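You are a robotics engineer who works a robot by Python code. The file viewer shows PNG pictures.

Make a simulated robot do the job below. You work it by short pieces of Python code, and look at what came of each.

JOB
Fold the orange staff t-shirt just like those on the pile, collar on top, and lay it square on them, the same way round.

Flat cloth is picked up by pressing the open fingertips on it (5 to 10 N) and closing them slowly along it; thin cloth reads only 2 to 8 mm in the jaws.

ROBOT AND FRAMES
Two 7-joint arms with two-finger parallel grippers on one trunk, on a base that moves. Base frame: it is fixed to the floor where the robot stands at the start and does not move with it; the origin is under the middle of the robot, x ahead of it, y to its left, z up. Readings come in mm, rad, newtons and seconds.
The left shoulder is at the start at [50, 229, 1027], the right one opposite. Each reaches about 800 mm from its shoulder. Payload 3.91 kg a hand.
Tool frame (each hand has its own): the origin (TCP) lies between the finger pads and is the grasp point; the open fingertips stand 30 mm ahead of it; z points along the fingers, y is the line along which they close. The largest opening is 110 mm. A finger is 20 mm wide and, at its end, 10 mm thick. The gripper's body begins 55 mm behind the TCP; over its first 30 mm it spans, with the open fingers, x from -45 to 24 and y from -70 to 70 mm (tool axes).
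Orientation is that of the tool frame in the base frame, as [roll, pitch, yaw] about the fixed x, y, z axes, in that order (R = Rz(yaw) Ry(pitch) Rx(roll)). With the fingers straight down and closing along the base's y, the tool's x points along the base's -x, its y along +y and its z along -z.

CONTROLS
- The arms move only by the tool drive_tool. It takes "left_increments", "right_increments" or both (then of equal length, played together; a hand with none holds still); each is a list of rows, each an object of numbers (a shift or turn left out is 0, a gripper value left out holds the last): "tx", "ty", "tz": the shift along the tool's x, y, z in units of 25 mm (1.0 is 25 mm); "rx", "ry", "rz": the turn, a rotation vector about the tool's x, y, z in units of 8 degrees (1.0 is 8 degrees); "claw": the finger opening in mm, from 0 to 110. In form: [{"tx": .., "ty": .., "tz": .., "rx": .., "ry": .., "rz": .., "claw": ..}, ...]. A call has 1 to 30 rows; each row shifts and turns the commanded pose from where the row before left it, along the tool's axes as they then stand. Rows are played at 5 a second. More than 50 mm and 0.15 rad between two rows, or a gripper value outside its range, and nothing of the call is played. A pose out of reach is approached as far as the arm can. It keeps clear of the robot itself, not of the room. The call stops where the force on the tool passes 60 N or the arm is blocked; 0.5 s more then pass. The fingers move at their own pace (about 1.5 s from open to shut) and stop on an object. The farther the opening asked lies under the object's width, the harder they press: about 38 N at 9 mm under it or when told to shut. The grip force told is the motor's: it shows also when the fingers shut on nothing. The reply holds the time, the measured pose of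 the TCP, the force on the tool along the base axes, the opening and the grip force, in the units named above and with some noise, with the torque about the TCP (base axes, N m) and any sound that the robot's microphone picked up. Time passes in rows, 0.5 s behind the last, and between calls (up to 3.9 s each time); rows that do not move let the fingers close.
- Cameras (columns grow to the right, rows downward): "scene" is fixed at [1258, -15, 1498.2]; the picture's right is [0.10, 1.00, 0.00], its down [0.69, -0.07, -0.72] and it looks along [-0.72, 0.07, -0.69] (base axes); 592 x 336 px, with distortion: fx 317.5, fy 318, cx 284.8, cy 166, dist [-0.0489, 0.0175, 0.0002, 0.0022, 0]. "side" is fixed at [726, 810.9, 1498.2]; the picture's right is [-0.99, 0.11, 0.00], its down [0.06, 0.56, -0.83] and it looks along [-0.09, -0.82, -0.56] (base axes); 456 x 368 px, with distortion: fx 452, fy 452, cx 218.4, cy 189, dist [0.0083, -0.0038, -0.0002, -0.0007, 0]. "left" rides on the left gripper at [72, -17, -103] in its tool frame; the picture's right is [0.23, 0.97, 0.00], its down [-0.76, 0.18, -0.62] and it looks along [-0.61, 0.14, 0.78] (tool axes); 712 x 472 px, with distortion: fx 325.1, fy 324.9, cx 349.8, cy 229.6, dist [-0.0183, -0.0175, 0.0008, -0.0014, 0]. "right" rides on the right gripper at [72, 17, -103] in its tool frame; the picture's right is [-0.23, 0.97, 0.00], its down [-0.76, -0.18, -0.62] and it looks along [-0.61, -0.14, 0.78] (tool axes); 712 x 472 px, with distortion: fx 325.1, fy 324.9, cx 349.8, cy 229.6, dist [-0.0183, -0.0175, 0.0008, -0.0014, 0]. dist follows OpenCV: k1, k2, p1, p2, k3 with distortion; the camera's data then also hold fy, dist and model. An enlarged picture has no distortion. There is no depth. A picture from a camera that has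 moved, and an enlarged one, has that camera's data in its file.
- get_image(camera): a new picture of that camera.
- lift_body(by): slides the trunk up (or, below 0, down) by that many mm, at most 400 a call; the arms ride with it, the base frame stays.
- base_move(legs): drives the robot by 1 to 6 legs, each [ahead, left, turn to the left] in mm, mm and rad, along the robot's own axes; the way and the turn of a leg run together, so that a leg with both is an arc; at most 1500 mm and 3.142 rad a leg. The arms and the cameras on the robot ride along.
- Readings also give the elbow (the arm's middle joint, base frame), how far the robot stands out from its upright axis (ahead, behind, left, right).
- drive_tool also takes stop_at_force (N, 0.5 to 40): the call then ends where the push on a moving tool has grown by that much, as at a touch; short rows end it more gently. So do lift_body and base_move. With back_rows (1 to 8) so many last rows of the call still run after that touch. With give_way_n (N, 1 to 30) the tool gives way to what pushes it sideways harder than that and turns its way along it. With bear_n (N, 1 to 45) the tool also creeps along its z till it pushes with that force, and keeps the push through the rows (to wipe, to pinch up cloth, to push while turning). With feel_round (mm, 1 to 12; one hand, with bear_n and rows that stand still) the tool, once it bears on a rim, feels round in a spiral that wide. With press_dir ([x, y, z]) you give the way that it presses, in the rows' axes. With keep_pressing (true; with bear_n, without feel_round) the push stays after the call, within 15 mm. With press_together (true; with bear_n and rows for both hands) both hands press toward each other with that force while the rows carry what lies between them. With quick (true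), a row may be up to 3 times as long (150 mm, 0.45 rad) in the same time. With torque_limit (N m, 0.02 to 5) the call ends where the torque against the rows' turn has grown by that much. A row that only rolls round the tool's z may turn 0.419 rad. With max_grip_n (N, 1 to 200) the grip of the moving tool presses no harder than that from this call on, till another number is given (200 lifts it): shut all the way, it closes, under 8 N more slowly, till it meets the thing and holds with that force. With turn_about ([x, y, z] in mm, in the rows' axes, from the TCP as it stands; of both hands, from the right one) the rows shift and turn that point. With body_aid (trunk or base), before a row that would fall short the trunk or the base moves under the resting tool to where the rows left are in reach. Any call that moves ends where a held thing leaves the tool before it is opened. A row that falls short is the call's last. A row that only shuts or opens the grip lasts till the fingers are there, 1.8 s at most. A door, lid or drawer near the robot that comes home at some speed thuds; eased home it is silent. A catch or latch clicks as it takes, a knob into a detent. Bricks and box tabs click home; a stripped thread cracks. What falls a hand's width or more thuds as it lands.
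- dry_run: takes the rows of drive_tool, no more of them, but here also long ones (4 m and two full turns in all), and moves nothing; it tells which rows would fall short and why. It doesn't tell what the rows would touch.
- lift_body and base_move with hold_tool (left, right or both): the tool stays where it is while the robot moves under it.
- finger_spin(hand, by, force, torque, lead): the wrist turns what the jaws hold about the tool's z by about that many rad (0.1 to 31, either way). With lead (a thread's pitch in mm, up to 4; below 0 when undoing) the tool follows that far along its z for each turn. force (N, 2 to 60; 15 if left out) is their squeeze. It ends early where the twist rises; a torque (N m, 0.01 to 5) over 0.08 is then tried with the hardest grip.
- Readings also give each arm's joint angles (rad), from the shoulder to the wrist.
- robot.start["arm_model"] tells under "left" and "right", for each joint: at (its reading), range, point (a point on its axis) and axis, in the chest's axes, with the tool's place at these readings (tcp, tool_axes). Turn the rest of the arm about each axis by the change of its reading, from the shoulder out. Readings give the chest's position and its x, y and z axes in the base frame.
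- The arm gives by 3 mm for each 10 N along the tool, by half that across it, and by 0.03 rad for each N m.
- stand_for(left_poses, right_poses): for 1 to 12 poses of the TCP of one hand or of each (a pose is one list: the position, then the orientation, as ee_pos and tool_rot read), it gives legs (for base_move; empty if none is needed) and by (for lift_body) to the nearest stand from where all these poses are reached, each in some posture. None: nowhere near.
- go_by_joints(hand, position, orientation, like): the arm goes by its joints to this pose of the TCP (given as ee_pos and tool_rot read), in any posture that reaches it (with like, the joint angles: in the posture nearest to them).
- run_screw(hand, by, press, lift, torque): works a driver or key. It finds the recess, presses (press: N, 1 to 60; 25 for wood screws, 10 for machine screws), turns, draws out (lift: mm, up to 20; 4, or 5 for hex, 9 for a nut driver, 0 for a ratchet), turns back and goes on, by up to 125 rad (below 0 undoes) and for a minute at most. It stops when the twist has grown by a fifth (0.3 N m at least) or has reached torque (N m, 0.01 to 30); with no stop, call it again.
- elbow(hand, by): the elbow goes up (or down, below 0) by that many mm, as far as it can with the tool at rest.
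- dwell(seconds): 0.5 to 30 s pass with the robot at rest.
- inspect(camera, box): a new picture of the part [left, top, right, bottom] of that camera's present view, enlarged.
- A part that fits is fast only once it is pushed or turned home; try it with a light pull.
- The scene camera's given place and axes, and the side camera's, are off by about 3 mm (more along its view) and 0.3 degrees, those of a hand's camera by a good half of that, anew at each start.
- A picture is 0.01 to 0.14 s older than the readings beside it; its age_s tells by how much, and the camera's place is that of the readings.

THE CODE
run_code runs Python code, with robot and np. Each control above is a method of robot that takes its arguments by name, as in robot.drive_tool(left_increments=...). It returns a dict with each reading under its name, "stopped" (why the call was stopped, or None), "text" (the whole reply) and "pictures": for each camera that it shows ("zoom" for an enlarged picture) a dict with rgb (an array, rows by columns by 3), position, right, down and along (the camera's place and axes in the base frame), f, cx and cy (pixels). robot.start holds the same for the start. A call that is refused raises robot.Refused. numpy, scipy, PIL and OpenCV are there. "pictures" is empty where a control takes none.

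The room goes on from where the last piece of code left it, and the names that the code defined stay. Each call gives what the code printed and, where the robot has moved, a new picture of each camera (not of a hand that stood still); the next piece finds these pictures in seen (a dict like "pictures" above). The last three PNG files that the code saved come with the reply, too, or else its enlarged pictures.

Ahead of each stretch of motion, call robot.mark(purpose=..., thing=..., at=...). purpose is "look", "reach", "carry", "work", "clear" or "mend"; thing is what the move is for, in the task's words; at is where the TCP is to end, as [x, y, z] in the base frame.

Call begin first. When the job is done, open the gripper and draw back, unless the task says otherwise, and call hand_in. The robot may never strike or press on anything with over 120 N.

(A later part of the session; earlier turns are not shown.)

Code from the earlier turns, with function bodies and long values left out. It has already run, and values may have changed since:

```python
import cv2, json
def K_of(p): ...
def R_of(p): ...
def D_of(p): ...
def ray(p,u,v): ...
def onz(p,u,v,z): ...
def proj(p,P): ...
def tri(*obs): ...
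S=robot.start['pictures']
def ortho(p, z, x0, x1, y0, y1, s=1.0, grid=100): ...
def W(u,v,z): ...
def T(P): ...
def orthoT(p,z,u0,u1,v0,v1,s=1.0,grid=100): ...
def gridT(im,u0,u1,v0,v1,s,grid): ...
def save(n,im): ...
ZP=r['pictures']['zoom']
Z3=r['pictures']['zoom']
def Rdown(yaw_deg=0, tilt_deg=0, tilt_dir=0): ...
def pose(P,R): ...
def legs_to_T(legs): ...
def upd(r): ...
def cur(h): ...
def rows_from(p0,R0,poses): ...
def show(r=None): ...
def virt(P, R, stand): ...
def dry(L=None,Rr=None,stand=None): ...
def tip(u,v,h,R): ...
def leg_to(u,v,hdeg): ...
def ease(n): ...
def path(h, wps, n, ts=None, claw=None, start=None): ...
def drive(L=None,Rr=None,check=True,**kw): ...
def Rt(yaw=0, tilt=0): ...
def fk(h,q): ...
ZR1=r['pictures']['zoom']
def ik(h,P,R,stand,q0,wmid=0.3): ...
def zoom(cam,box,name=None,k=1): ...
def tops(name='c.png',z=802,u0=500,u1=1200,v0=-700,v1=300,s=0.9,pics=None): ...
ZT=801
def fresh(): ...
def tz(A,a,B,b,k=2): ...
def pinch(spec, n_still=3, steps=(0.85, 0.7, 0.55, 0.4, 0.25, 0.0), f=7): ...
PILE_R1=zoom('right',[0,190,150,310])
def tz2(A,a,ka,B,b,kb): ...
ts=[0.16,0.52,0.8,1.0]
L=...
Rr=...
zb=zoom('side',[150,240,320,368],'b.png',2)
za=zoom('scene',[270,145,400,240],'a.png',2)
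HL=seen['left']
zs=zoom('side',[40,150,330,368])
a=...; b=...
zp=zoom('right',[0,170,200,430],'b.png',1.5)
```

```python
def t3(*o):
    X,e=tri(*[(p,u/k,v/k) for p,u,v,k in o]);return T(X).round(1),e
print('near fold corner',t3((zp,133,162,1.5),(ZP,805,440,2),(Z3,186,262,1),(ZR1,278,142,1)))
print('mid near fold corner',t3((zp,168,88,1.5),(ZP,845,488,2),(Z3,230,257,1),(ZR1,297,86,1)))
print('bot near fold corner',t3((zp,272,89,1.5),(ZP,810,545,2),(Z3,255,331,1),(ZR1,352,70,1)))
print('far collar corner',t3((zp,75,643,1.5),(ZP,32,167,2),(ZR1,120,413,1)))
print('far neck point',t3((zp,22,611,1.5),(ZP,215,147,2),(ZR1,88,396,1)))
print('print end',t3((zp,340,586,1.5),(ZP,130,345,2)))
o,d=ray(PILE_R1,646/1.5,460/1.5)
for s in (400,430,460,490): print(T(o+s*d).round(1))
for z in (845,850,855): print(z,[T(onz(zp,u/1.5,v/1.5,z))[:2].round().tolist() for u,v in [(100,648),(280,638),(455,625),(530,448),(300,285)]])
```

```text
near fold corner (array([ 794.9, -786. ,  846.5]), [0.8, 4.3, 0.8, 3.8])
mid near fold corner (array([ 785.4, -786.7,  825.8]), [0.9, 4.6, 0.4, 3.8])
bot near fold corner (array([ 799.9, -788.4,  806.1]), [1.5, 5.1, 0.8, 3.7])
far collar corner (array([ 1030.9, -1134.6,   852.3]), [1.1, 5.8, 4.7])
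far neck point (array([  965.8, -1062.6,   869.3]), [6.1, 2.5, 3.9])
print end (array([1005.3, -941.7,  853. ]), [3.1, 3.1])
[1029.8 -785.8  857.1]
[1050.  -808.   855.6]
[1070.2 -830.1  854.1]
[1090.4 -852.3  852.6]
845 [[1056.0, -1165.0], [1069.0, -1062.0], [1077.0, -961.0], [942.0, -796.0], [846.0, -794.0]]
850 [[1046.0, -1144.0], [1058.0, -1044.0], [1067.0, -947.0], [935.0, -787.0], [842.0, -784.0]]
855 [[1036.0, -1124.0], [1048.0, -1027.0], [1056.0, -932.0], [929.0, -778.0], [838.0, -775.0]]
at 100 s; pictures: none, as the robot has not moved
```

```python
robot.mark(purpose='mend',thing='orange t-shirt: collar end dragged over the table edge, far fold rolled in',at=W(880,15,ZT+40).tolist())
RL=Rt(10,0)
L=path('left',[tip(728,-12,45,RL),tip(731,0,9,RL)],9,[0.6,1.0],claw=(36,90))
r=drive(L,None)
L=path('left',[tip(800,8,9,Rt(5,0))],9)
r=drive(L,None)
F2=fresh();tops(pics=F2,u0=480,u1=1000,z=806,s=1.0);zb=zoom('side',[110,220,300,368],'b.png',2)
```

```text
stopped: None t 101.7
left T [ 7.315e+02 -4.000e-01  8.400e+02] tip [ 7.313e+02 -4.000e-01  8.100e+02] z [-0. -0. -1.] y [-0.18  0.98 -0.  ] F [-0.1 -0.3  1.1] w 88.8 g 0.5 q [1.87, 1.27, -1.9, 2.24, 1.62, -1.49, 1.13] elb [ 544.  233. 1054.]
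right T [ 798.5 -500.3  910.4] tip [ 799.6 -500.3  880.4] z [ 0.04  0.   -1.  ] y [0. 1. 0.] F [-0.7 -0.5 -0.3] w 27.5 g 0.0 q [2.03, 0.91, -1.89, 2.0, -1.33, 1.48, -2.1] elb [ 621. -748. 1115.]
base [ 383.3 -284.4] -0.0 chest z 1028.3 [460.0, 300.0, 580.0, 530.0]
stopped: None t 104.1
left T [799.    8.2 839.8] tip [799.3   8.2 809.8] z [ 0.01  0.   -1.  ] y [-0.09  1.    0.  ] F [-0.8  0.4  0.8] w 88.8 g 0.0 q [1.85, 1.13, -1.9, 1.98, 1.64, -1.45, 0.92] elb [ 582.  215. 1063.]
right T [ 798.5 -500.2  910.5] tip [ 799.6 -500.2  880.5] z [ 0.04  0.   -1.  ] y [0. 1. 0.] F [-0.6 -0.5 -0.3] w 27.5 g 0.0 q [2.04, 0.91, -1.89, 2.0, -1.32, 1.49, -2.1] elb [ 621. -748. 1114.]
base [ 383.3 -284.4] -0.0 chest z 1027.7 [460.0, 300.0, 570.0, 530.0]
at 104 s; pictures: scene, left, side, c.png, b.png
```

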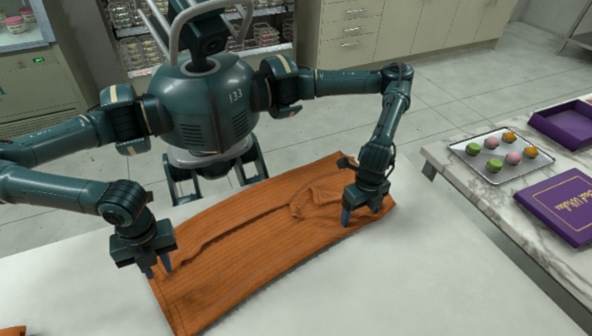

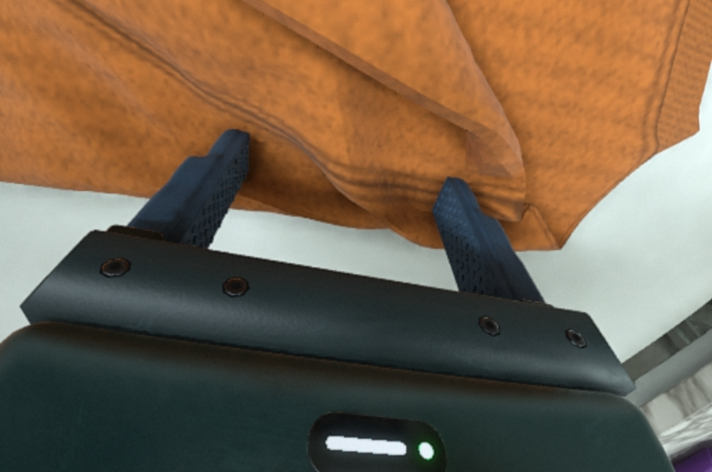

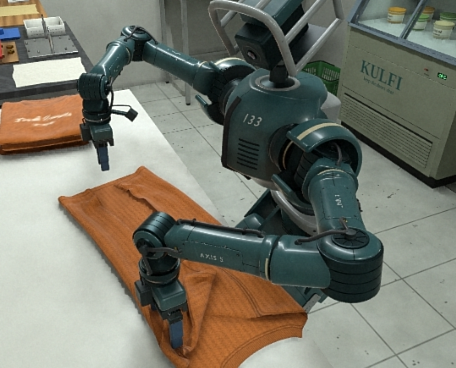

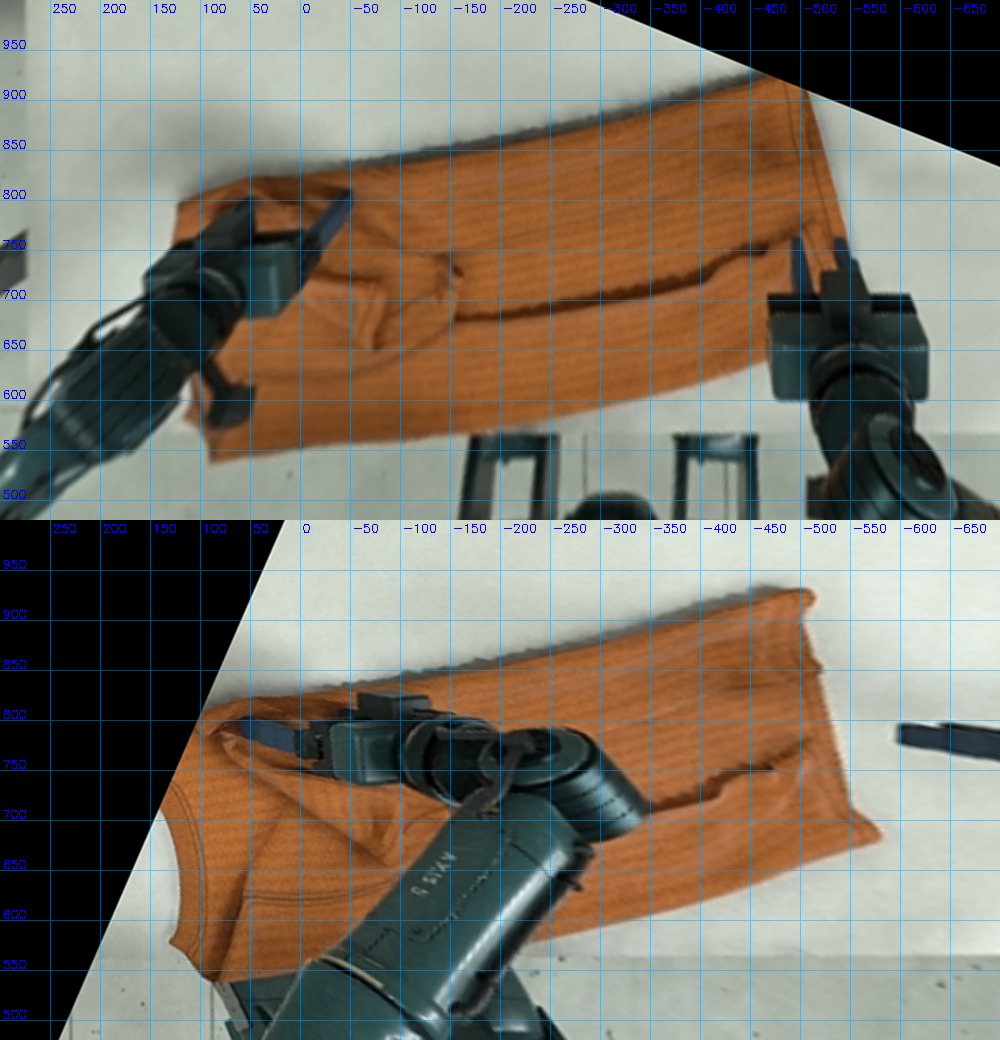

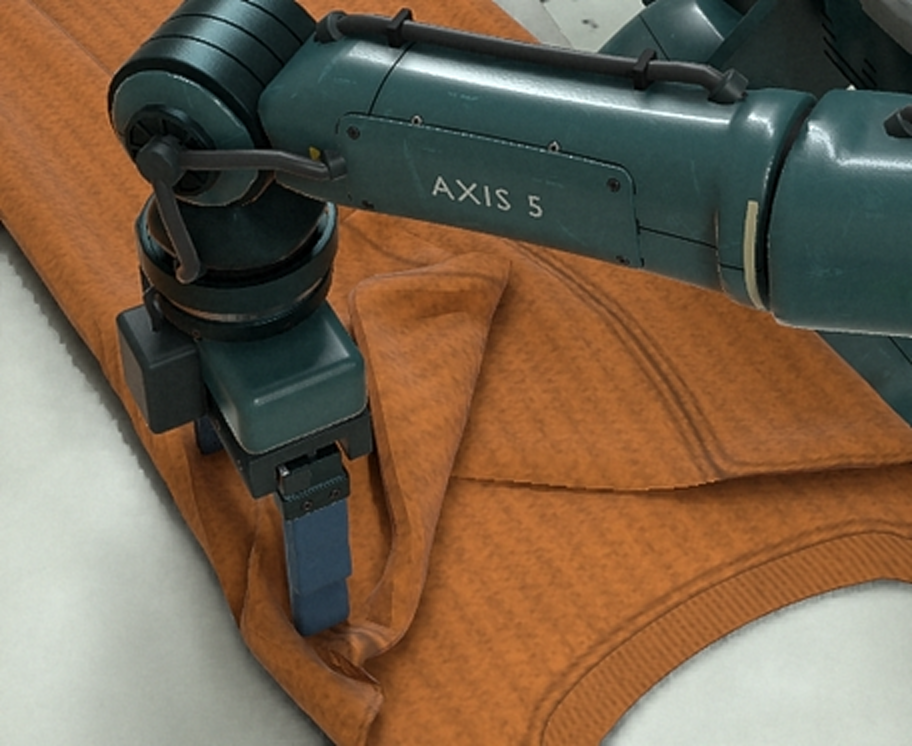

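```python
p,R=cur('left')
L=[(p,R,None)]*3+path('left',[tip(872,14,9,Rt(1,0))],10)
r=drive(L,None,bear_n=4)
L=path('left',[tip(868,12,75,Rt(0,0))],5,claw=(89,40))
r=drive(L,None)
F2=fresh();tops(pics=F2,u0=480,u1=1000,z=806,s=1.0);zb=zoom('side',[90,220,280,368],'b.png',2);za=zoom('scene',[270,160,430,260],'a.png',2)
```

```text
stopped: None t 107.1
left T [872.1  13.8 838.1] tip [871.9  13.7 808.1] z [-0.01 -0.   -1.  ] y [-0.02  1.   -0.  ] F [-2.  -0.7  4.6] w 88.8 g 0.2 q [1.78, 0.96, -1.86, 1.65, 1.69, -1.45, 0.69] elb [ 628.  184. 1063.]
right T [ 798.3 -500.5  910.5] tip [ 799.4 -500.4  880.5] z [ 0.04  0.   -1.  ] y [0. 1. 0.] F [-0.3 -0.5 -0.6] w 27.5 g 0.0 q [2.04, 0.91, -1.89, 2.0, -1.32, 1.48, -2.1] elb [ 621. -748. 1114.]
base [ 383.3 -284.4] -0.0 chest z 1027.7 [540.0, 300.0, 540.0, 530.0]
stopped: None t 108.7
left T [868.4  12.2 905. ] tip [868.3  12.3 875. ] z [-0.  0. -1.] y [0. 1. 0.] F [-0.1  0.1  0.2] w 39.7 g 0.1 q [1.88, 0.96, -1.78, 1.65, 1.75, -1.6, 0.68] elb [ 623.  185. 1083.]
right T [ 798.5 -500.2  910.4] tip [ 799.6 -500.2  880.4] z [ 0.04  0.   -1.  ] y [0. 1. 0.] F [-0.6 -0.5 -0.4] w 27.5 g 0.1 q [2.04, 0.91, -1.89, 2.0, -1.32, 1.48, -2.1] elb [ 621. -748. 1114.]
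base [ 383.3 -284.4] -0.0 chest z 1027.7 [530.0, 300.0, 540.0, 530.0]
at 109 s; pictures: scene, left, side, c.png, b.png, a.png
```

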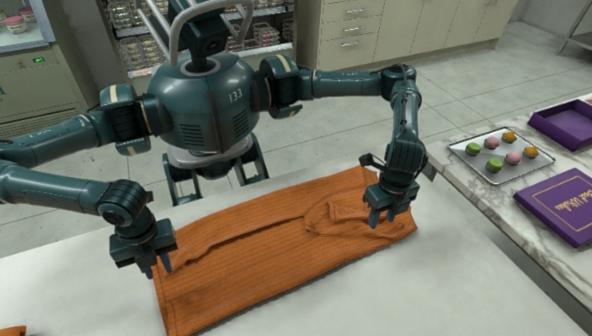

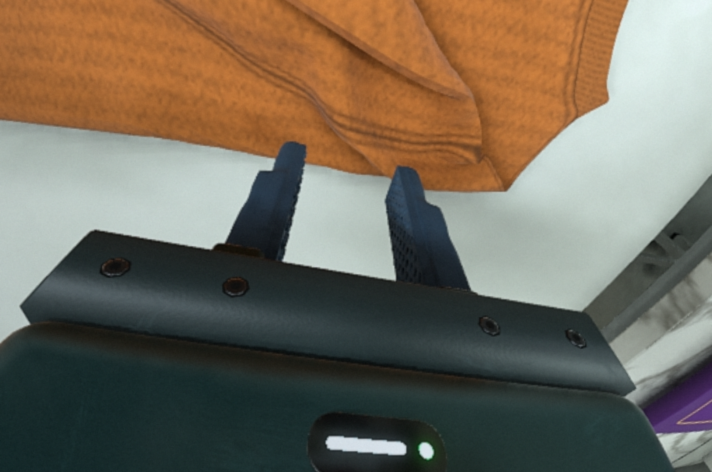

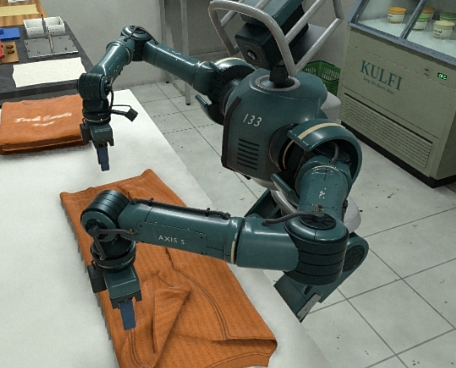

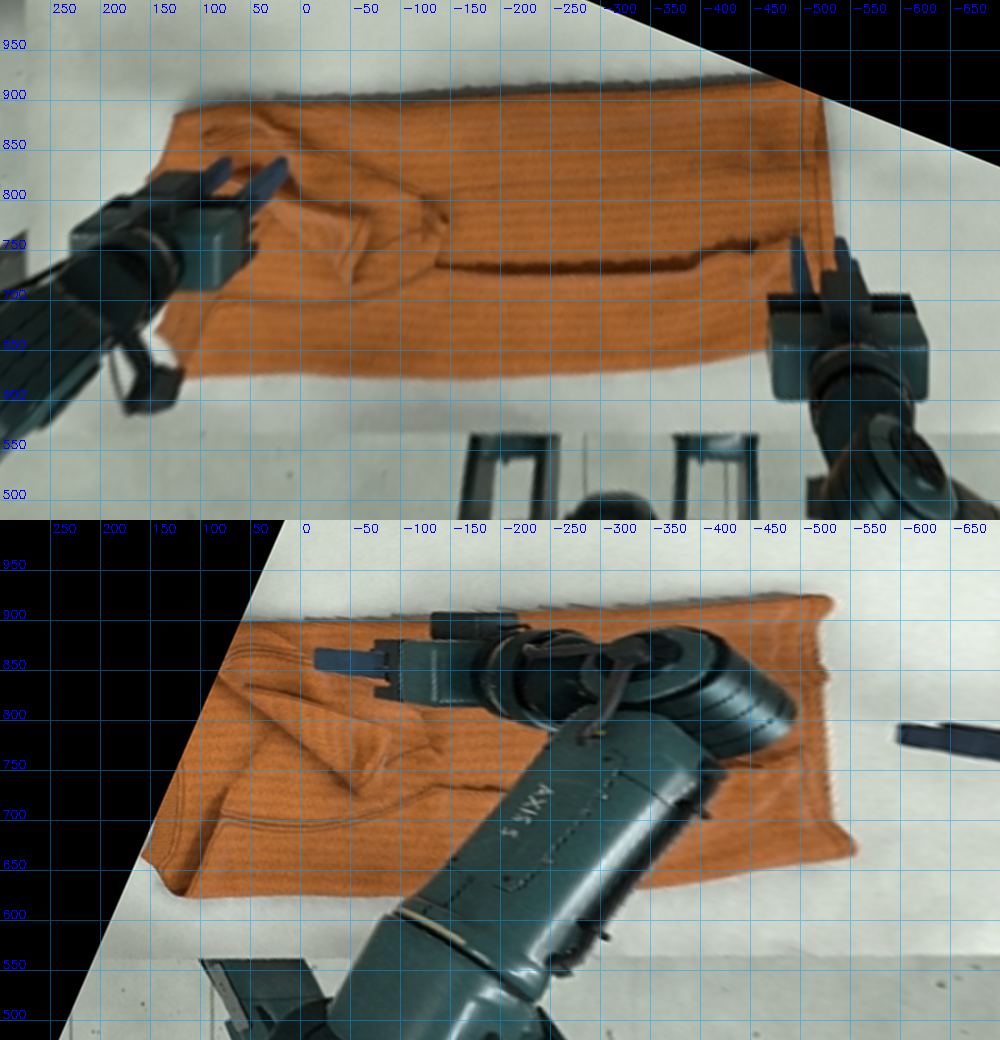

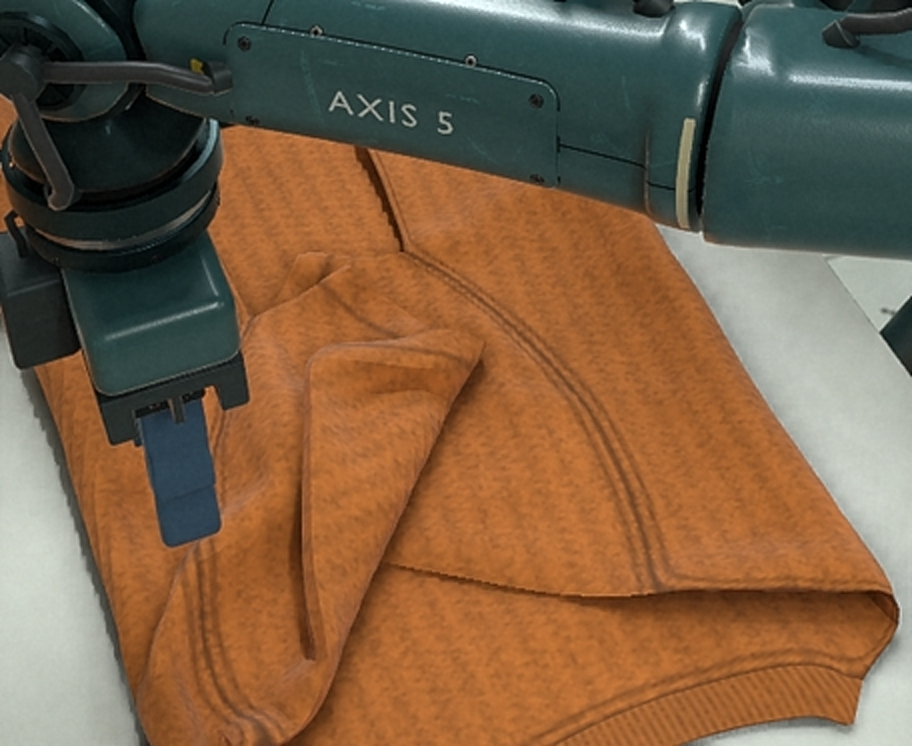

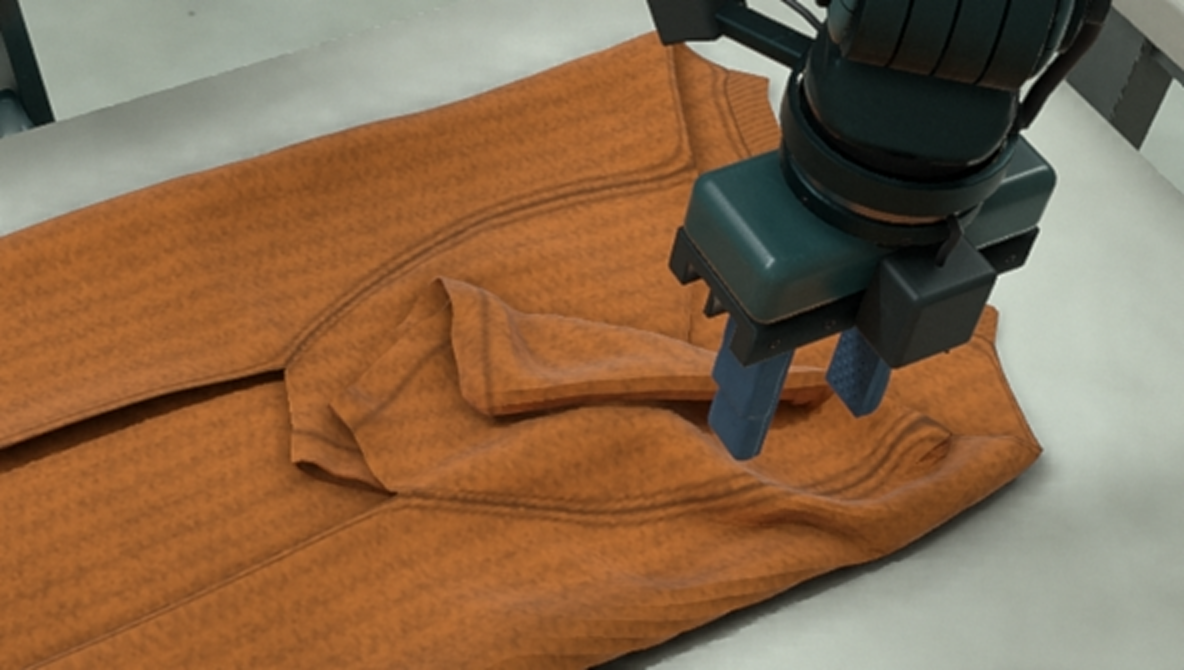

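```python
def Rv(yaw,tilt):
    # closing along the strip; tilt>0: fingers point toward -v (the pile's side)
    return Rdown(yaw,tilt,yaw-90)
def ok(t): return 'OK' if 'every row' in t else t.replace('; with body_aid the robot looks for a place from which the rows are in reach','')[:330]
hemL=[tip(885,-497,60,Rv(4,0)),tip(885,-497,5,Rv(4,0)),tip(883,-460,130,Rv(4,10)),tip(876,-350,220,Rv(4,22))]
hemR=[tip(700,-508,60,Rv(4,0)),tip(700,-508,5,Rv(4,0)),tip(698,-471,130,Rv(4,10)),tip(691,-361,220,Rv(4,22))]
for st in [(383,-285,0),(383,-285,-25),(360,-300,-30),(380,-250,-35),(340,-330,-20)]:
    print(st,ok(dry(hemL,hemR,st)))
endL=[tip(868,-150,240,Rv(3,30)),tip(858,20,170,Rv(2,42)),tip(850,145,30,Rv(2,48))]
endR=[tip(683,-160,240,Rv(3,30)),tip(673,10,170,Rv(2,42)),tip(665,135,30,Rv(2,48))]
for st in [(360,200,-30),(360,300,-30),(360,400,-30),(330,300,-20),(370,350,-45),(370,450,-45),(300,300,0)]:
    print(st,ok(dry(endL,endR,st)))
```

```text
(383, -285, 0) left hand would fall short: row 1, 2, 3 (row 1: joint 2 at its end (1 is at the shoulder); short by 50.0 mm and 0.0 rad; another posture of the arm reaches the last pose)
(383, -285, -25) OK
(360, -300, -30) OK
(380, -250, -35) OK
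(340, -330, -20) OK
(360, 200, -30) right hand would fall short: row 3 (row 3: joint 2, 6 at its end (1 is at the shoulder); short by 82.0 mm and 0.052 rad; no clear posture reaches the last pose from here; it does with the base 0.0 mm ahead and 100.0 to the left; it does with the tool turned by [0.349, 0.401, 0.0] rad about the base axes)
(360, 300, -30) left hand would fall short: row 1 (row 1: the arm is stretched; short by 61.0 mm and 0.087 rad; another posture of the arm reaches the last pose)
(360, 400, -30) left hand would fall short: row 1, 2 (row 1: the arm is stretched; short by 187.0 mm and 0.244 rad; another posture of the arm reaches the last pose)
right hand would fall short: row 1 (row 1: joint 7 at its end (1 is at the shoulder); short by 22.0 mm and 0.07 rad; another posture of the arm reaches the last pose)
(330, 300, -20) left hand would fall short: row 1, 2 (row 1: joint 2 at its end (1 is at the shoulder); short by 146.0 mm and 0.157 rad; another posture of the arm reaches the last pose)
(370, 350, -45) left hand would fall short: row 1 (row 1: the arm is stretched; short by 22.0 mm and 0.052 rad; another posture of the arm reaches the last pose)
right hand would fall short: row 1 (row 1: joint 7 at its end (1 is at the shoulder); short by 19.0 mm and 0.07 rad; another posture of the arm reaches the last pose)
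(370, 450, -45) left hand would fall short: row 1, 2 (row 1: the arm is stretched; short by 156.0 mm and 0.314 rad; another posture of the arm reaches the last pose)
right hand would fall short: row 1, 2 (row 1: joint 7 at its end (1 is at the shoulder); short by 74.0 mm and 0.262 rad; another posture of the arm reaches the last pose)
(300, 300, 0) left hand would fall short: row 1, 2 (row 1: joint 2 at its end (1 is at the shoulder); short by 269.0 mm and 0.175 rad; another posture of the arm reaches the last pose)
at 109 s; pictures: scene, side
```

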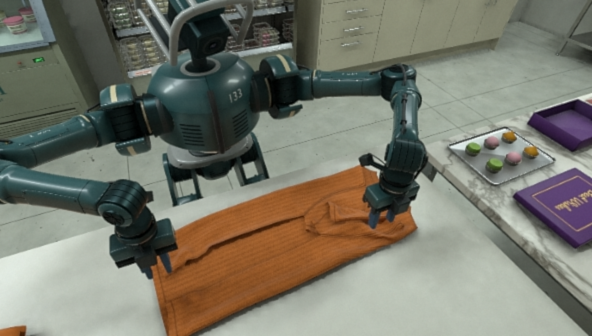

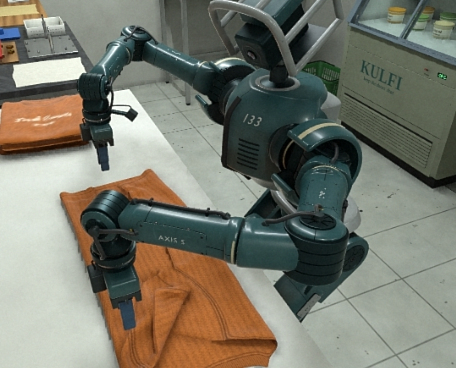

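```python
print('foot L cam',T(onz(S['left'],402,68,0)).round(),'R cam',T(onz(S['right'],510,42,0)).round())
print('marble foot',T(onz(S['left'],700,90,0)).round())
print('right end foot',T(onz(S['right'],88,302,0)).round(),T(onz(S['left'],18,104,0)).round(),T(onz(S['left'],12,133,0)).round(), T(onz(S['right'],15,355,0)).round())
for tl in (30,45):
  for st in [(360,60,-20,0),(360,60,-20,120),(360,100,-10,0),(360,100,-10,120),(330,100,0,0),(330,100,0,120),(280,200,-20,0),(280,250,-30,0),(280,250,-30,120),(250,250,-15,120)]:
    eL=[tip(858,20,170,Rv(2,tl-6)),tip(850,145,30,Rv(2,tl))];eR=[tip(673,10,170,Rv(2,tl-6)),tip(665,135,30,Rv(2,tl))]
    print(tl,st,ok(dry(eL,eR,st))[:150].replace('\n',' | '))
```

```text
foot L cam [604. 268.   0.] R cam [604. 265.   0.]
marble foot [ 720. 1403.    0.]
right end foot [  712. -2190.     0.] [  602. -1176.     0.] [  709. -1283.     0.] [  793. -3285.     0.]
30 (360, 60, -20, 0) right hand would fall short: row 2 (row 2: joint 2 at its end (1 is at the shoulder); short by 104.0 mm and 0.052 rad; no clear posture reaches the la
30 (360, 60, -20, 120) right hand would fall short: row 2 (row 2: joint 2, 6 at its end (1 is at the shoulder); short by 107.0 mm and 0.052 rad; no clear posture reaches the
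30 (360, 100, -10, 0) OK
30 (360, 100, -10, 120) OK
30 (330, 100, 0, 0) OK
30 (330, 100, 0, 120) OK
30 (280, 200, -20, 0) OK
30 (280, 250, -30, 0) OK
30 (280, 250, -30, 120) OK
30 (250, 250, -15, 120) OK
45 (360, 60, -20, 0) right hand would fall short: row 1, 2 (row 1: the arm would meet the robot's body; short by 12.0 mm and 0.035 rad; no clear posture reaches the last p
45 (360, 60, -20, 120) right hand would fall short: row 2 (row 2: joint 2, 6 at its end (1 is at the shoulder); short by 180.0 mm and 0.087 rad; no clear posture reaches the
45 (360, 100, -10, 0) right hand would fall short: row 2 (row 2: joint 2, 6 at its end (1 is at the shoulder); short by 60.0 mm and 0.052 rad; no clear posture reaches the 
45 (360, 100, -10, 120) right hand would fall short: row 2 (row 2: joint 2, 6 at its end (1 is at the shoulder); short by 66.0 mm and 0.052 rad; no clear posture reaches the 
45 (330, 100, 0, 0) OK
45 (330, 100, 0, 120) OK
45 (280, 200, -20, 0) right hand would fall short: row 2 (row 2: joint 2, 6 at its end (1 is at the shoulder); short by 22.0 mm and 0.017 rad; no clear posture reaches the 
45 (280, 250, -30, 0) right hand would fall short: row 2 (row 2: joint 2, 6 at its end (1 is at the shoulder); short by 34.0 mm and 0.017 rad; no clear posture reaches the 
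45 (280, 250, -30, 120) right hand would fall short: row 2 (row 2: joint 2, 6 at its end (1 is at the shoulder); short by 35.0 mm and 0.017 rad; no clear posture reaches the 
45 (250, 250, -15, 120) OK
at 109 s; pictures: scene, side
```

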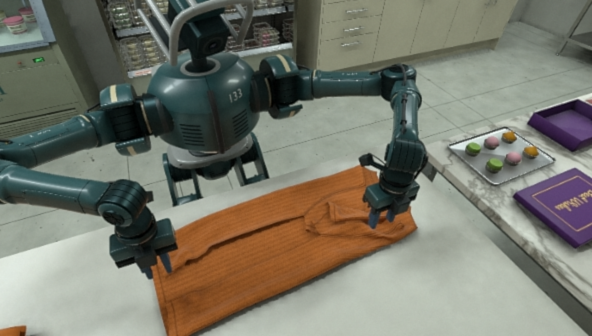

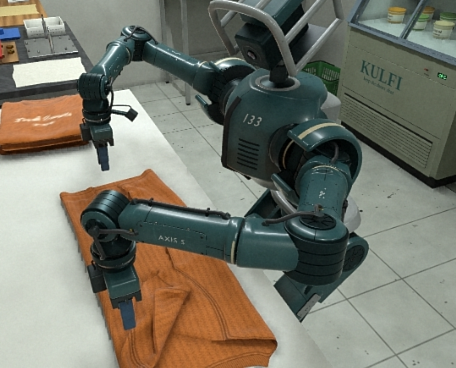

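```python
hemL=[tip(885,-497,60,Rv(4,0)),tip(885,-497,5,Rv(4,0)),tip(884,-485,90,Rv(4,10)),tip(882,-450,155,Rv(4,22))]
hemR=[tip(700,-508,60,Rv(4,0)),tip(700,-508,5,Rv(4,0)),tip(699,-496,90,Rv(4,10)),tip(697,-461,155,Rv(4,22))]
endL=[tip(854,80,155,Rv(4,22)),tip(852,125,100,Rv(3,36)),tip(850,145,30,Rv(2,45))]
endR=[tip(669,69,155,Rv(4,22)),tip(667,114,100,Rv(3,36)),tip(665,135,30,Rv(2,45))]
for hd in (0,-6,-12):
  for v0 in (-460,-420,-380):
    for dz in (0,100):
      print(hd,v0,dz,'|',ok(dry(hemL,hemR,(330,v0,hd,dz)))[:110].replace('\n',' '),'|',ok(dry(endL,endR,(302,v0+530,hd,dz)))[:110].replace('\n',' '))
```

```text
0 -460 0 | OK | right hand would fall short: row 3 (row 3: joint 2, 6 at its end (1 is at the shoulder); short by 34.0 mm and 
0 -460 100 | OK | right hand would fall short: row 3 (row 3: joint 2, 6 at its end (1 is at the shoulder); short by 35.0 mm and 
0 -420 0 | OK | OK
0 -420 100 | OK | OK
0 -380 0 | OK | OK
0 -380 100 | left hand would fall short: row 2 (row 2: joint 2 at its end (1 is at the shoulder); short by 46.0 mm and 0.0  | OK
-6 -460 0 | OK | right hand would fall short: row 2, 3 (row 2: the arm would meet the robot's body; short by 16.0 mm and 0.052 
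-6 -460 100 | OK | right hand would fall short: row 3 (row 3: joint 2, 6 at its end (1 is at the shoulder); short by 78.0 mm and 
-6 -420 0 | OK | right hand would fall short: row 3 (row 3: joint 2, 6 at its end (1 is at the shoulder); short by 27.0 mm and 
-6 -420 100 | OK | right hand would fall short: row 3 (row 3: joint 2, 6 at its end (1 is at the shoulder); short by 29.0 mm and 
-6 -380 0 | OK | OK
-6 -380 100 | OK | OK
-12 -460 0 | OK | right hand would fall short: row 2, 3 (row 2: joint 2, 6 at its end (1 is at the shoulder); short by 30.0 mm a
-12 -460 100 | OK | right hand would fall short: row 2, 3 (row 2: joint 2, 6 at its end (1 is at the shoulder); short by 30.0 mm a
-12 -420 0 | OK | right hand would fall short: row 3 (row 3: joint 2, 6 at its end (1 is at the shoulder); short by 72.0 mm and 
-12 -420 100 | OK | right hand would fall short: row 3 (row 3: joint 2, 6 at its end (1 is at the shoulder); short by 74.0 mm and 
-12 -380 0 | OK | right hand would fall short: row 3 (row 3: joint 2, 6 at its end (1 is at the shoulder); short by 20.0 mm and 
-12 -380 100 | OK | right hand would fall short: row 3 (row 3: joint 2, 6 at its end (1 is at the shoulder); short by 20.0 mm and
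at 109 s; pictures: scene, side
```

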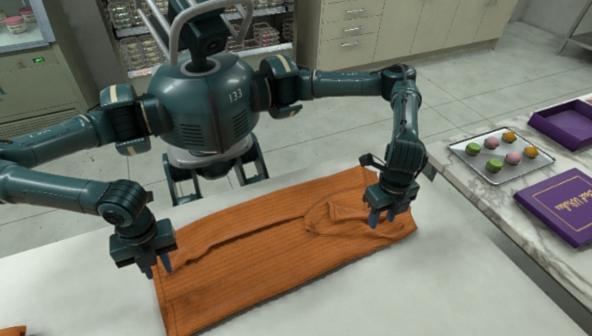

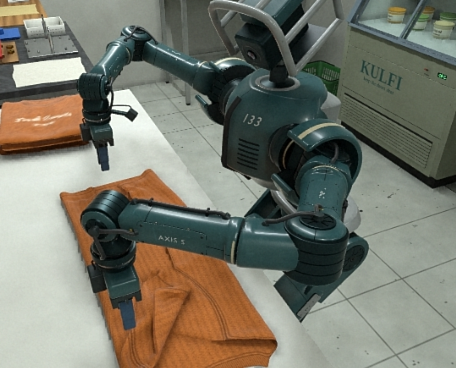

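```python
robot.mark(purpose='reach',thing='hem of the orange t-shirt',at=W(885,-497,ZT+35).tolist())
r=robot.base_move(legs=[leg_to(330,-402,0)]);show(r)
L=path('left',[tip(885,-300,85,Rv(2,0)),tip(885,-492,55,Rv(4,0))],14,claw=(40,42));Rr=path('right',[tip(700,-503,55,Rv(4,0))],14,claw=(28,42))
r=drive(L,Rr)
HL=robot.get_image(camera='left')['pictures']['left'];HR=robot.get_image(camera='right')['pictures']['right']
a=orthoT(HL,809,620,960,-600,-380,2.5,25);b=orthoT(HR,809,620,960,-600,-380,2.5,25);save('a.png',np.hstack([a,b]))
F3=fresh();tops(pics=F3,u0=550,u1=1000,z=806,s=1.0)
```

```text
stopped: None t 110.5
left T [ 814.2 -104.2  904.8] tip [ 814.1 -104.1  874.8] z [-0.  0. -1.] y [0. 1. 0.] F [-0.2 -0.4  0.3] w 39.7 g 0.0 q [1.88, 0.96, -1.78, 1.65, 1.75, -1.6, 0.68] elb [ 569.   69. 1083.]
right T [ 744.8 -616.8  910.3] tip [ 745.9 -616.8  880.3] z [ 0.04  0.   -1.  ] y [0. 1. 0.] F [-0.4 -0.4 -0.4] w 27.5 g 0.2 q [2.04, 0.91, -1.89, 2.0, -1.32, 1.48, -2.1] elb [ 568. -865. 1114.]
base [ 331.5 -405. ] -0.0 chest z 1027.6 [530.0, 300.0, 540.0, 530.0]
stopped: None t 113.7
left T [ 884.6 -492.3  886.4] tip [ 884.5 -492.4  856.4] z [-0. -0. -1.] y [-0.07  1.   -0.  ] F [-0.1  0.3  0.1] w 42.9 g 0.1 q [1.7, -0.28, -1.69, 0.56, 1.78, -1.59, 0.92] elb [ 671. -281. 1065.]
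right T [ 699.9 -503.6  885.9] tip [ 699.9 -503.6  855.9] z [-0.  0. -1.] y [-0.06  1.    0.  ] F [-0.3 -0.7 -0.3] w 40.5 g 0.0 q [1.97, 0.6, -1.84, 2.06, -1.3, 1.38, -1.81] elb [ 629. -791. 1127.]
base [ 331.3 -405.4] -0.0 chest z 1028.4 [600.0, 300.0, 300.0, 450.0]
at 114 s; pictures: scene, right, left, side, a.png, c.png
```

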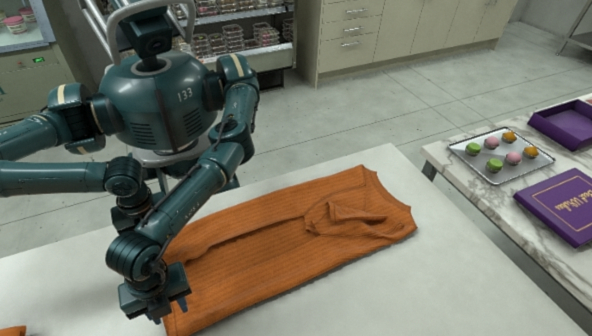

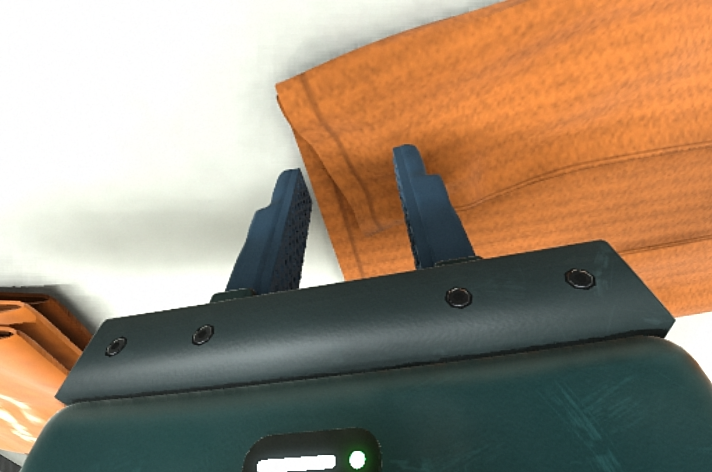

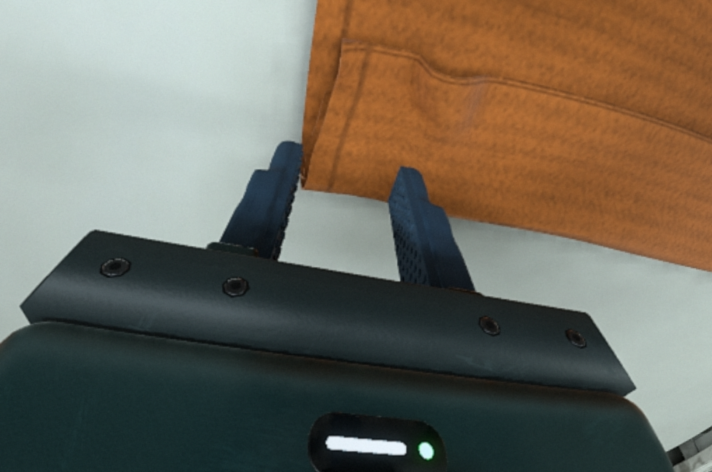

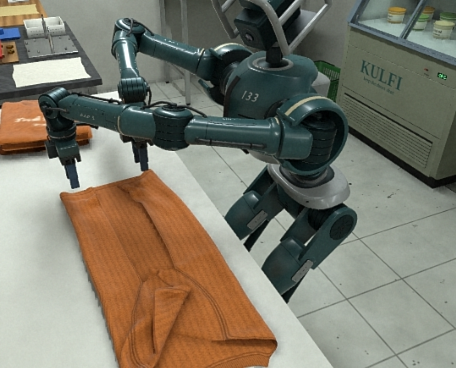

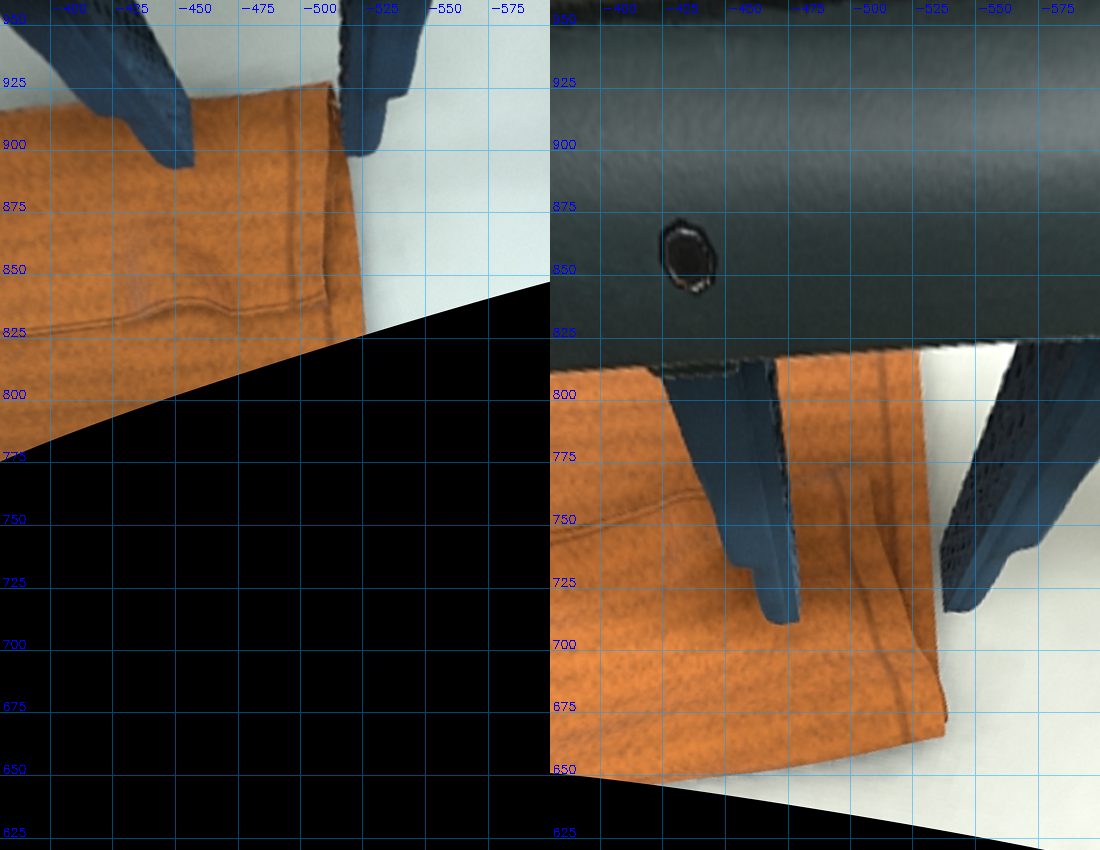

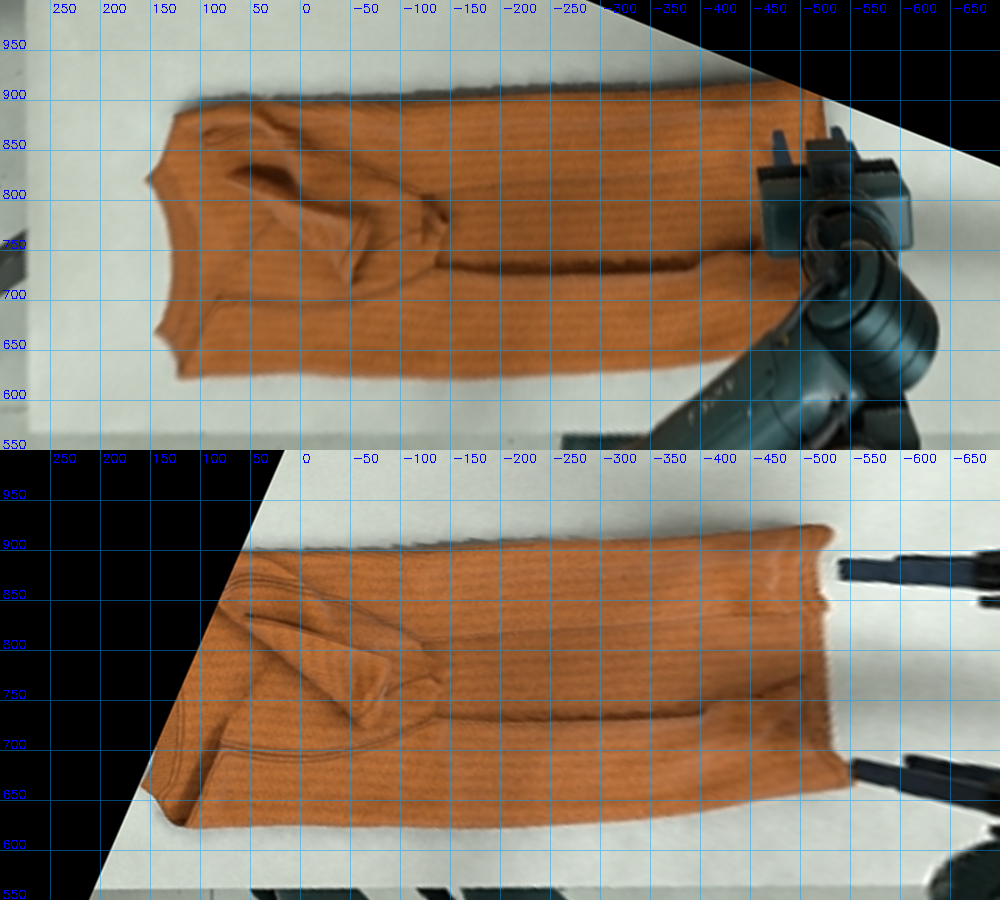

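```python
L=path('left',[tip(884,-483,14,Rv(4,0))],5);Rr=path('right',[tip(702,-498,14,Rv(4,0))],5)
r=drive(L,Rr)
if r: r=pinch({'left':8,'right':8},n_still=4,steps=(0.86,0.72,0.58,0.44,0.3,0.0),f=8)
zoom('right',[230,70,470,230],'a.png');zoom('left',[230,70,470,230],'b.png');zoom('side',[45,155,175,225],'c.png',2)
```

```text
stopped: None t 115.5
left T [ 884.6 -482.3  844.9] tip [ 884.7 -482.1  814.9] z [ 0.    0.01 -1.  ] y [-0.07  1.    0.01] F [ 0.4 -0.1  0.5] w 41.9 g 0.0 q [1.66, -0.23, -1.76, 0.66, 1.78, -1.51, 0.95] elb [ 678. -265. 1049.]
right T [ 702.3 -497.8  845.2] tip [ 702.3 -497.8  815.2] z [-0.  0. -1.] y [-0.07  1.    0.  ] F [-0.4 -0.3 -0.2] w 40.5 g 0.1 q [1.89, 0.57, -1.9, 2.06, -1.4, 1.32, -1.79] elb [ 641. -784. 1107.]
base [ 331.3 -405.4] -0.0 chest z 1027.8 [600.0, 300.0, 300.0, 440.0]
stopped: None t 118.1
left T [ 883.8 -476.   836.8] tip [ 884.  -475.9  806.8] z [ 0.01  0.   -1.  ] y [-0.07  1.    0.  ] F [ 0.7 -1.5  7.7] w 5.7 g 8.4 q [1.64, -0.19, -1.76, 0.72, 1.76, -1.49, 0.97] elb [ 682. -253. 1046.]
right T [ 701.5 -490.3  836. ] tip [ 701.6 -490.3  806. ] z [ 0.  0. -1.] y [-0.07  1.    0.  ] F [-1.2 -1.7  6.9] w 2.7 g 5.5 q [1.87, 0.54, -1.9, 2.05, -1.43, 1.3, -1.77] elb [ 646. -776. 1102.]
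base [ 331.4 -405.4] -0.0 chest z 1028.1 [600.0, 300.0, 300.0, 440.0]
at 119 s; pictures: scene, right, left, side, a.png, b.png, c.png
```

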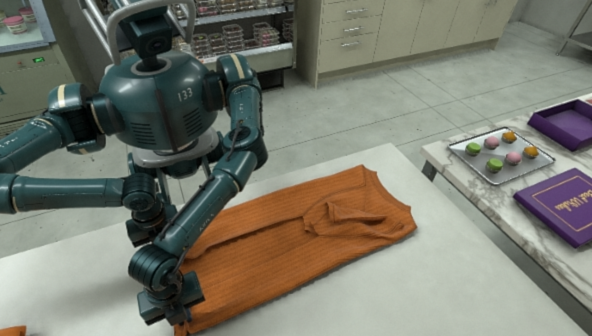

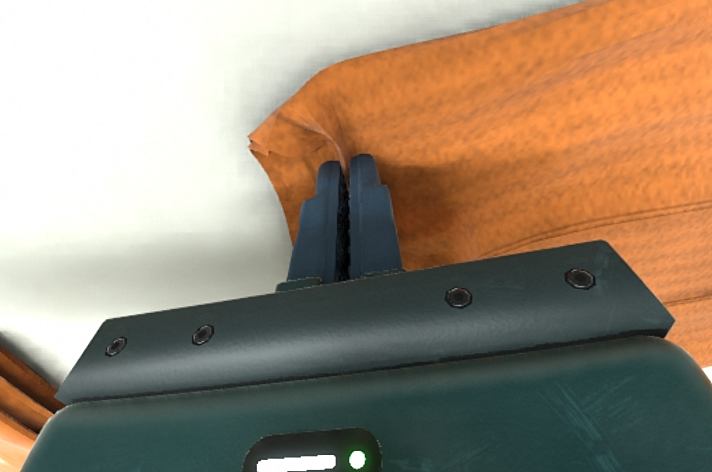

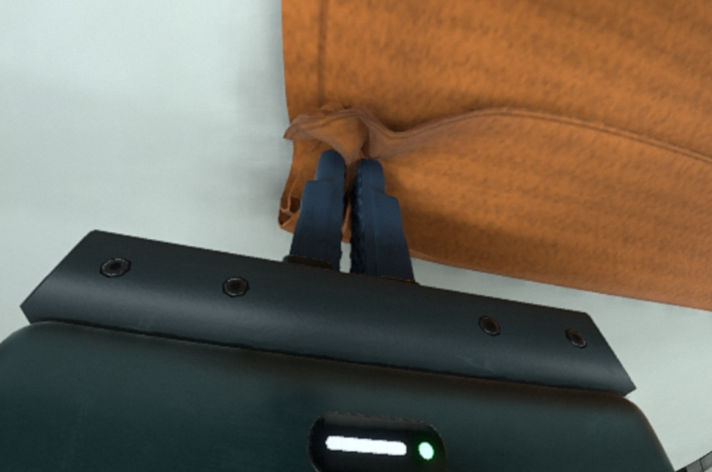

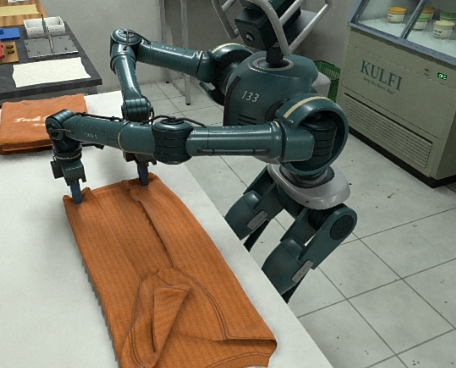

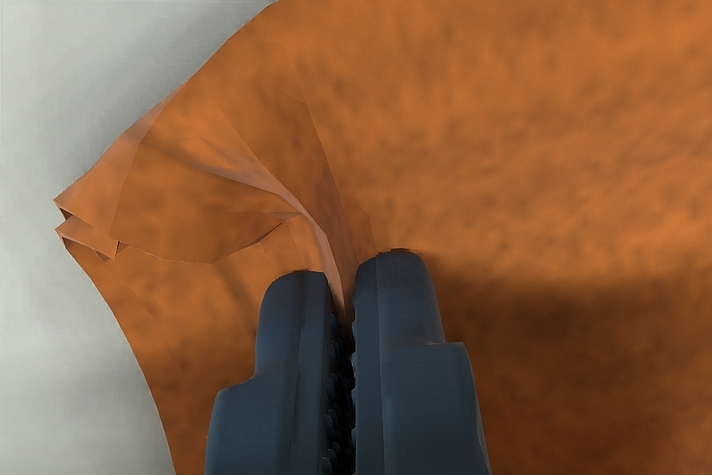

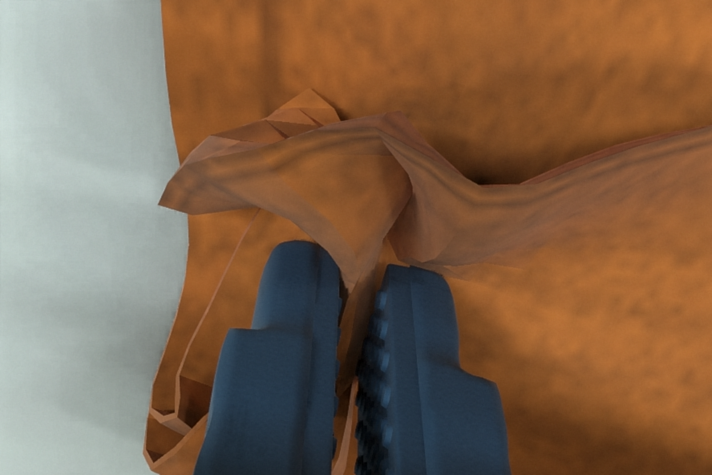

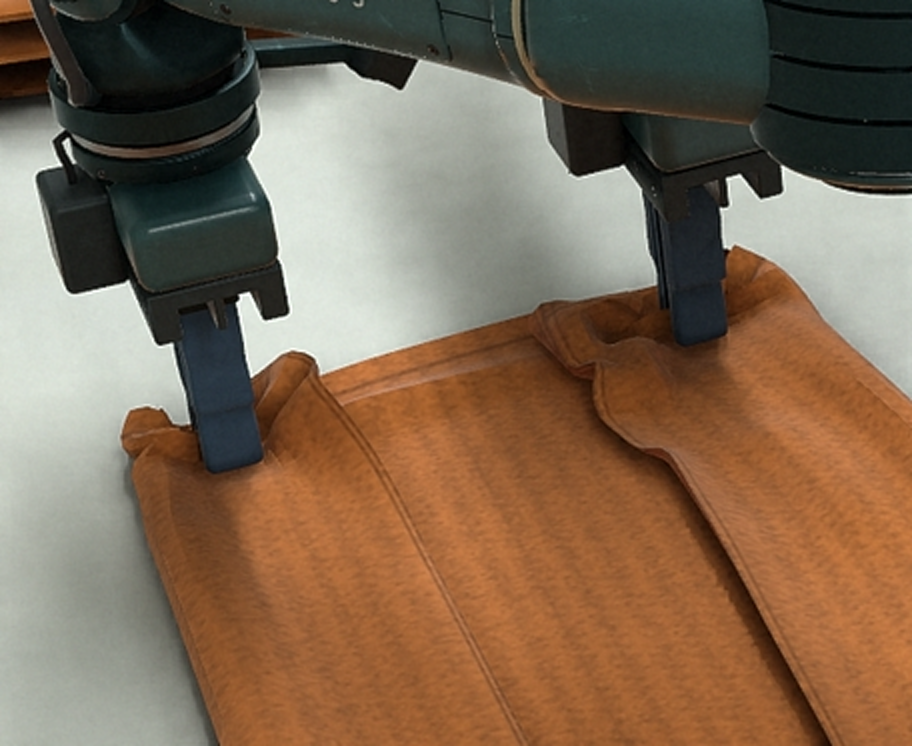

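```python
robot.mark(purpose='work',thing='orange t-shirt: fold the hem up to the collar',at=W(850,130,ZT+55).tolist())
ts=[0.5,1.0]
L=path('left',[tip(886,-466,85,Rv(4,8)),tip(886,-430,150,Rv(4,22))],12,ts,claw=(0,0));Rr=path('right',[tip(698,-480,85,Rv(4,8)),tip(692,-444,150,Rv(4,22))],12,ts,claw=(0,0))
r=drive(L,Rr)
zoom('side',[30,90,230,260],'c.png',2);zoom('scene',[110,200,330,336],'a.png',2)
```

```text
stopped: None t 122.1
left T [ 886.2 -417.4  974.9] tip [ 886.8 -428.6  947.1] z [ 0.02 -0.37 -0.93] y [-0.07  0.92 -0.37] F [-0.4  0.   0.2] w 5.4 g 5.7 q [1.78, 0.21, -1.5, 1.09, 1.92, -1.45, 0.97] elb [ 683. -129. 1092.]
right T [ 691.3 -431.8  975.5] tip [ 692.  -443.   947.7] z [ 0.02 -0.38 -0.93] y [-0.07  0.92 -0.38] F [-0.4 -0.6 -0.6] w 2.7 g 5.2 q [2.14, 0.14, -1.76, 1.72, -1.08, 1.78, -1.73] elb [ 644. -656. 1191.]
base [ 331.4 -405.4] -0.0 chest z 1027.7 [600.0, 300.0, 340.0, 300.0]
at 123 s; pictures: scene, right, left, side, c.png, a.png
```

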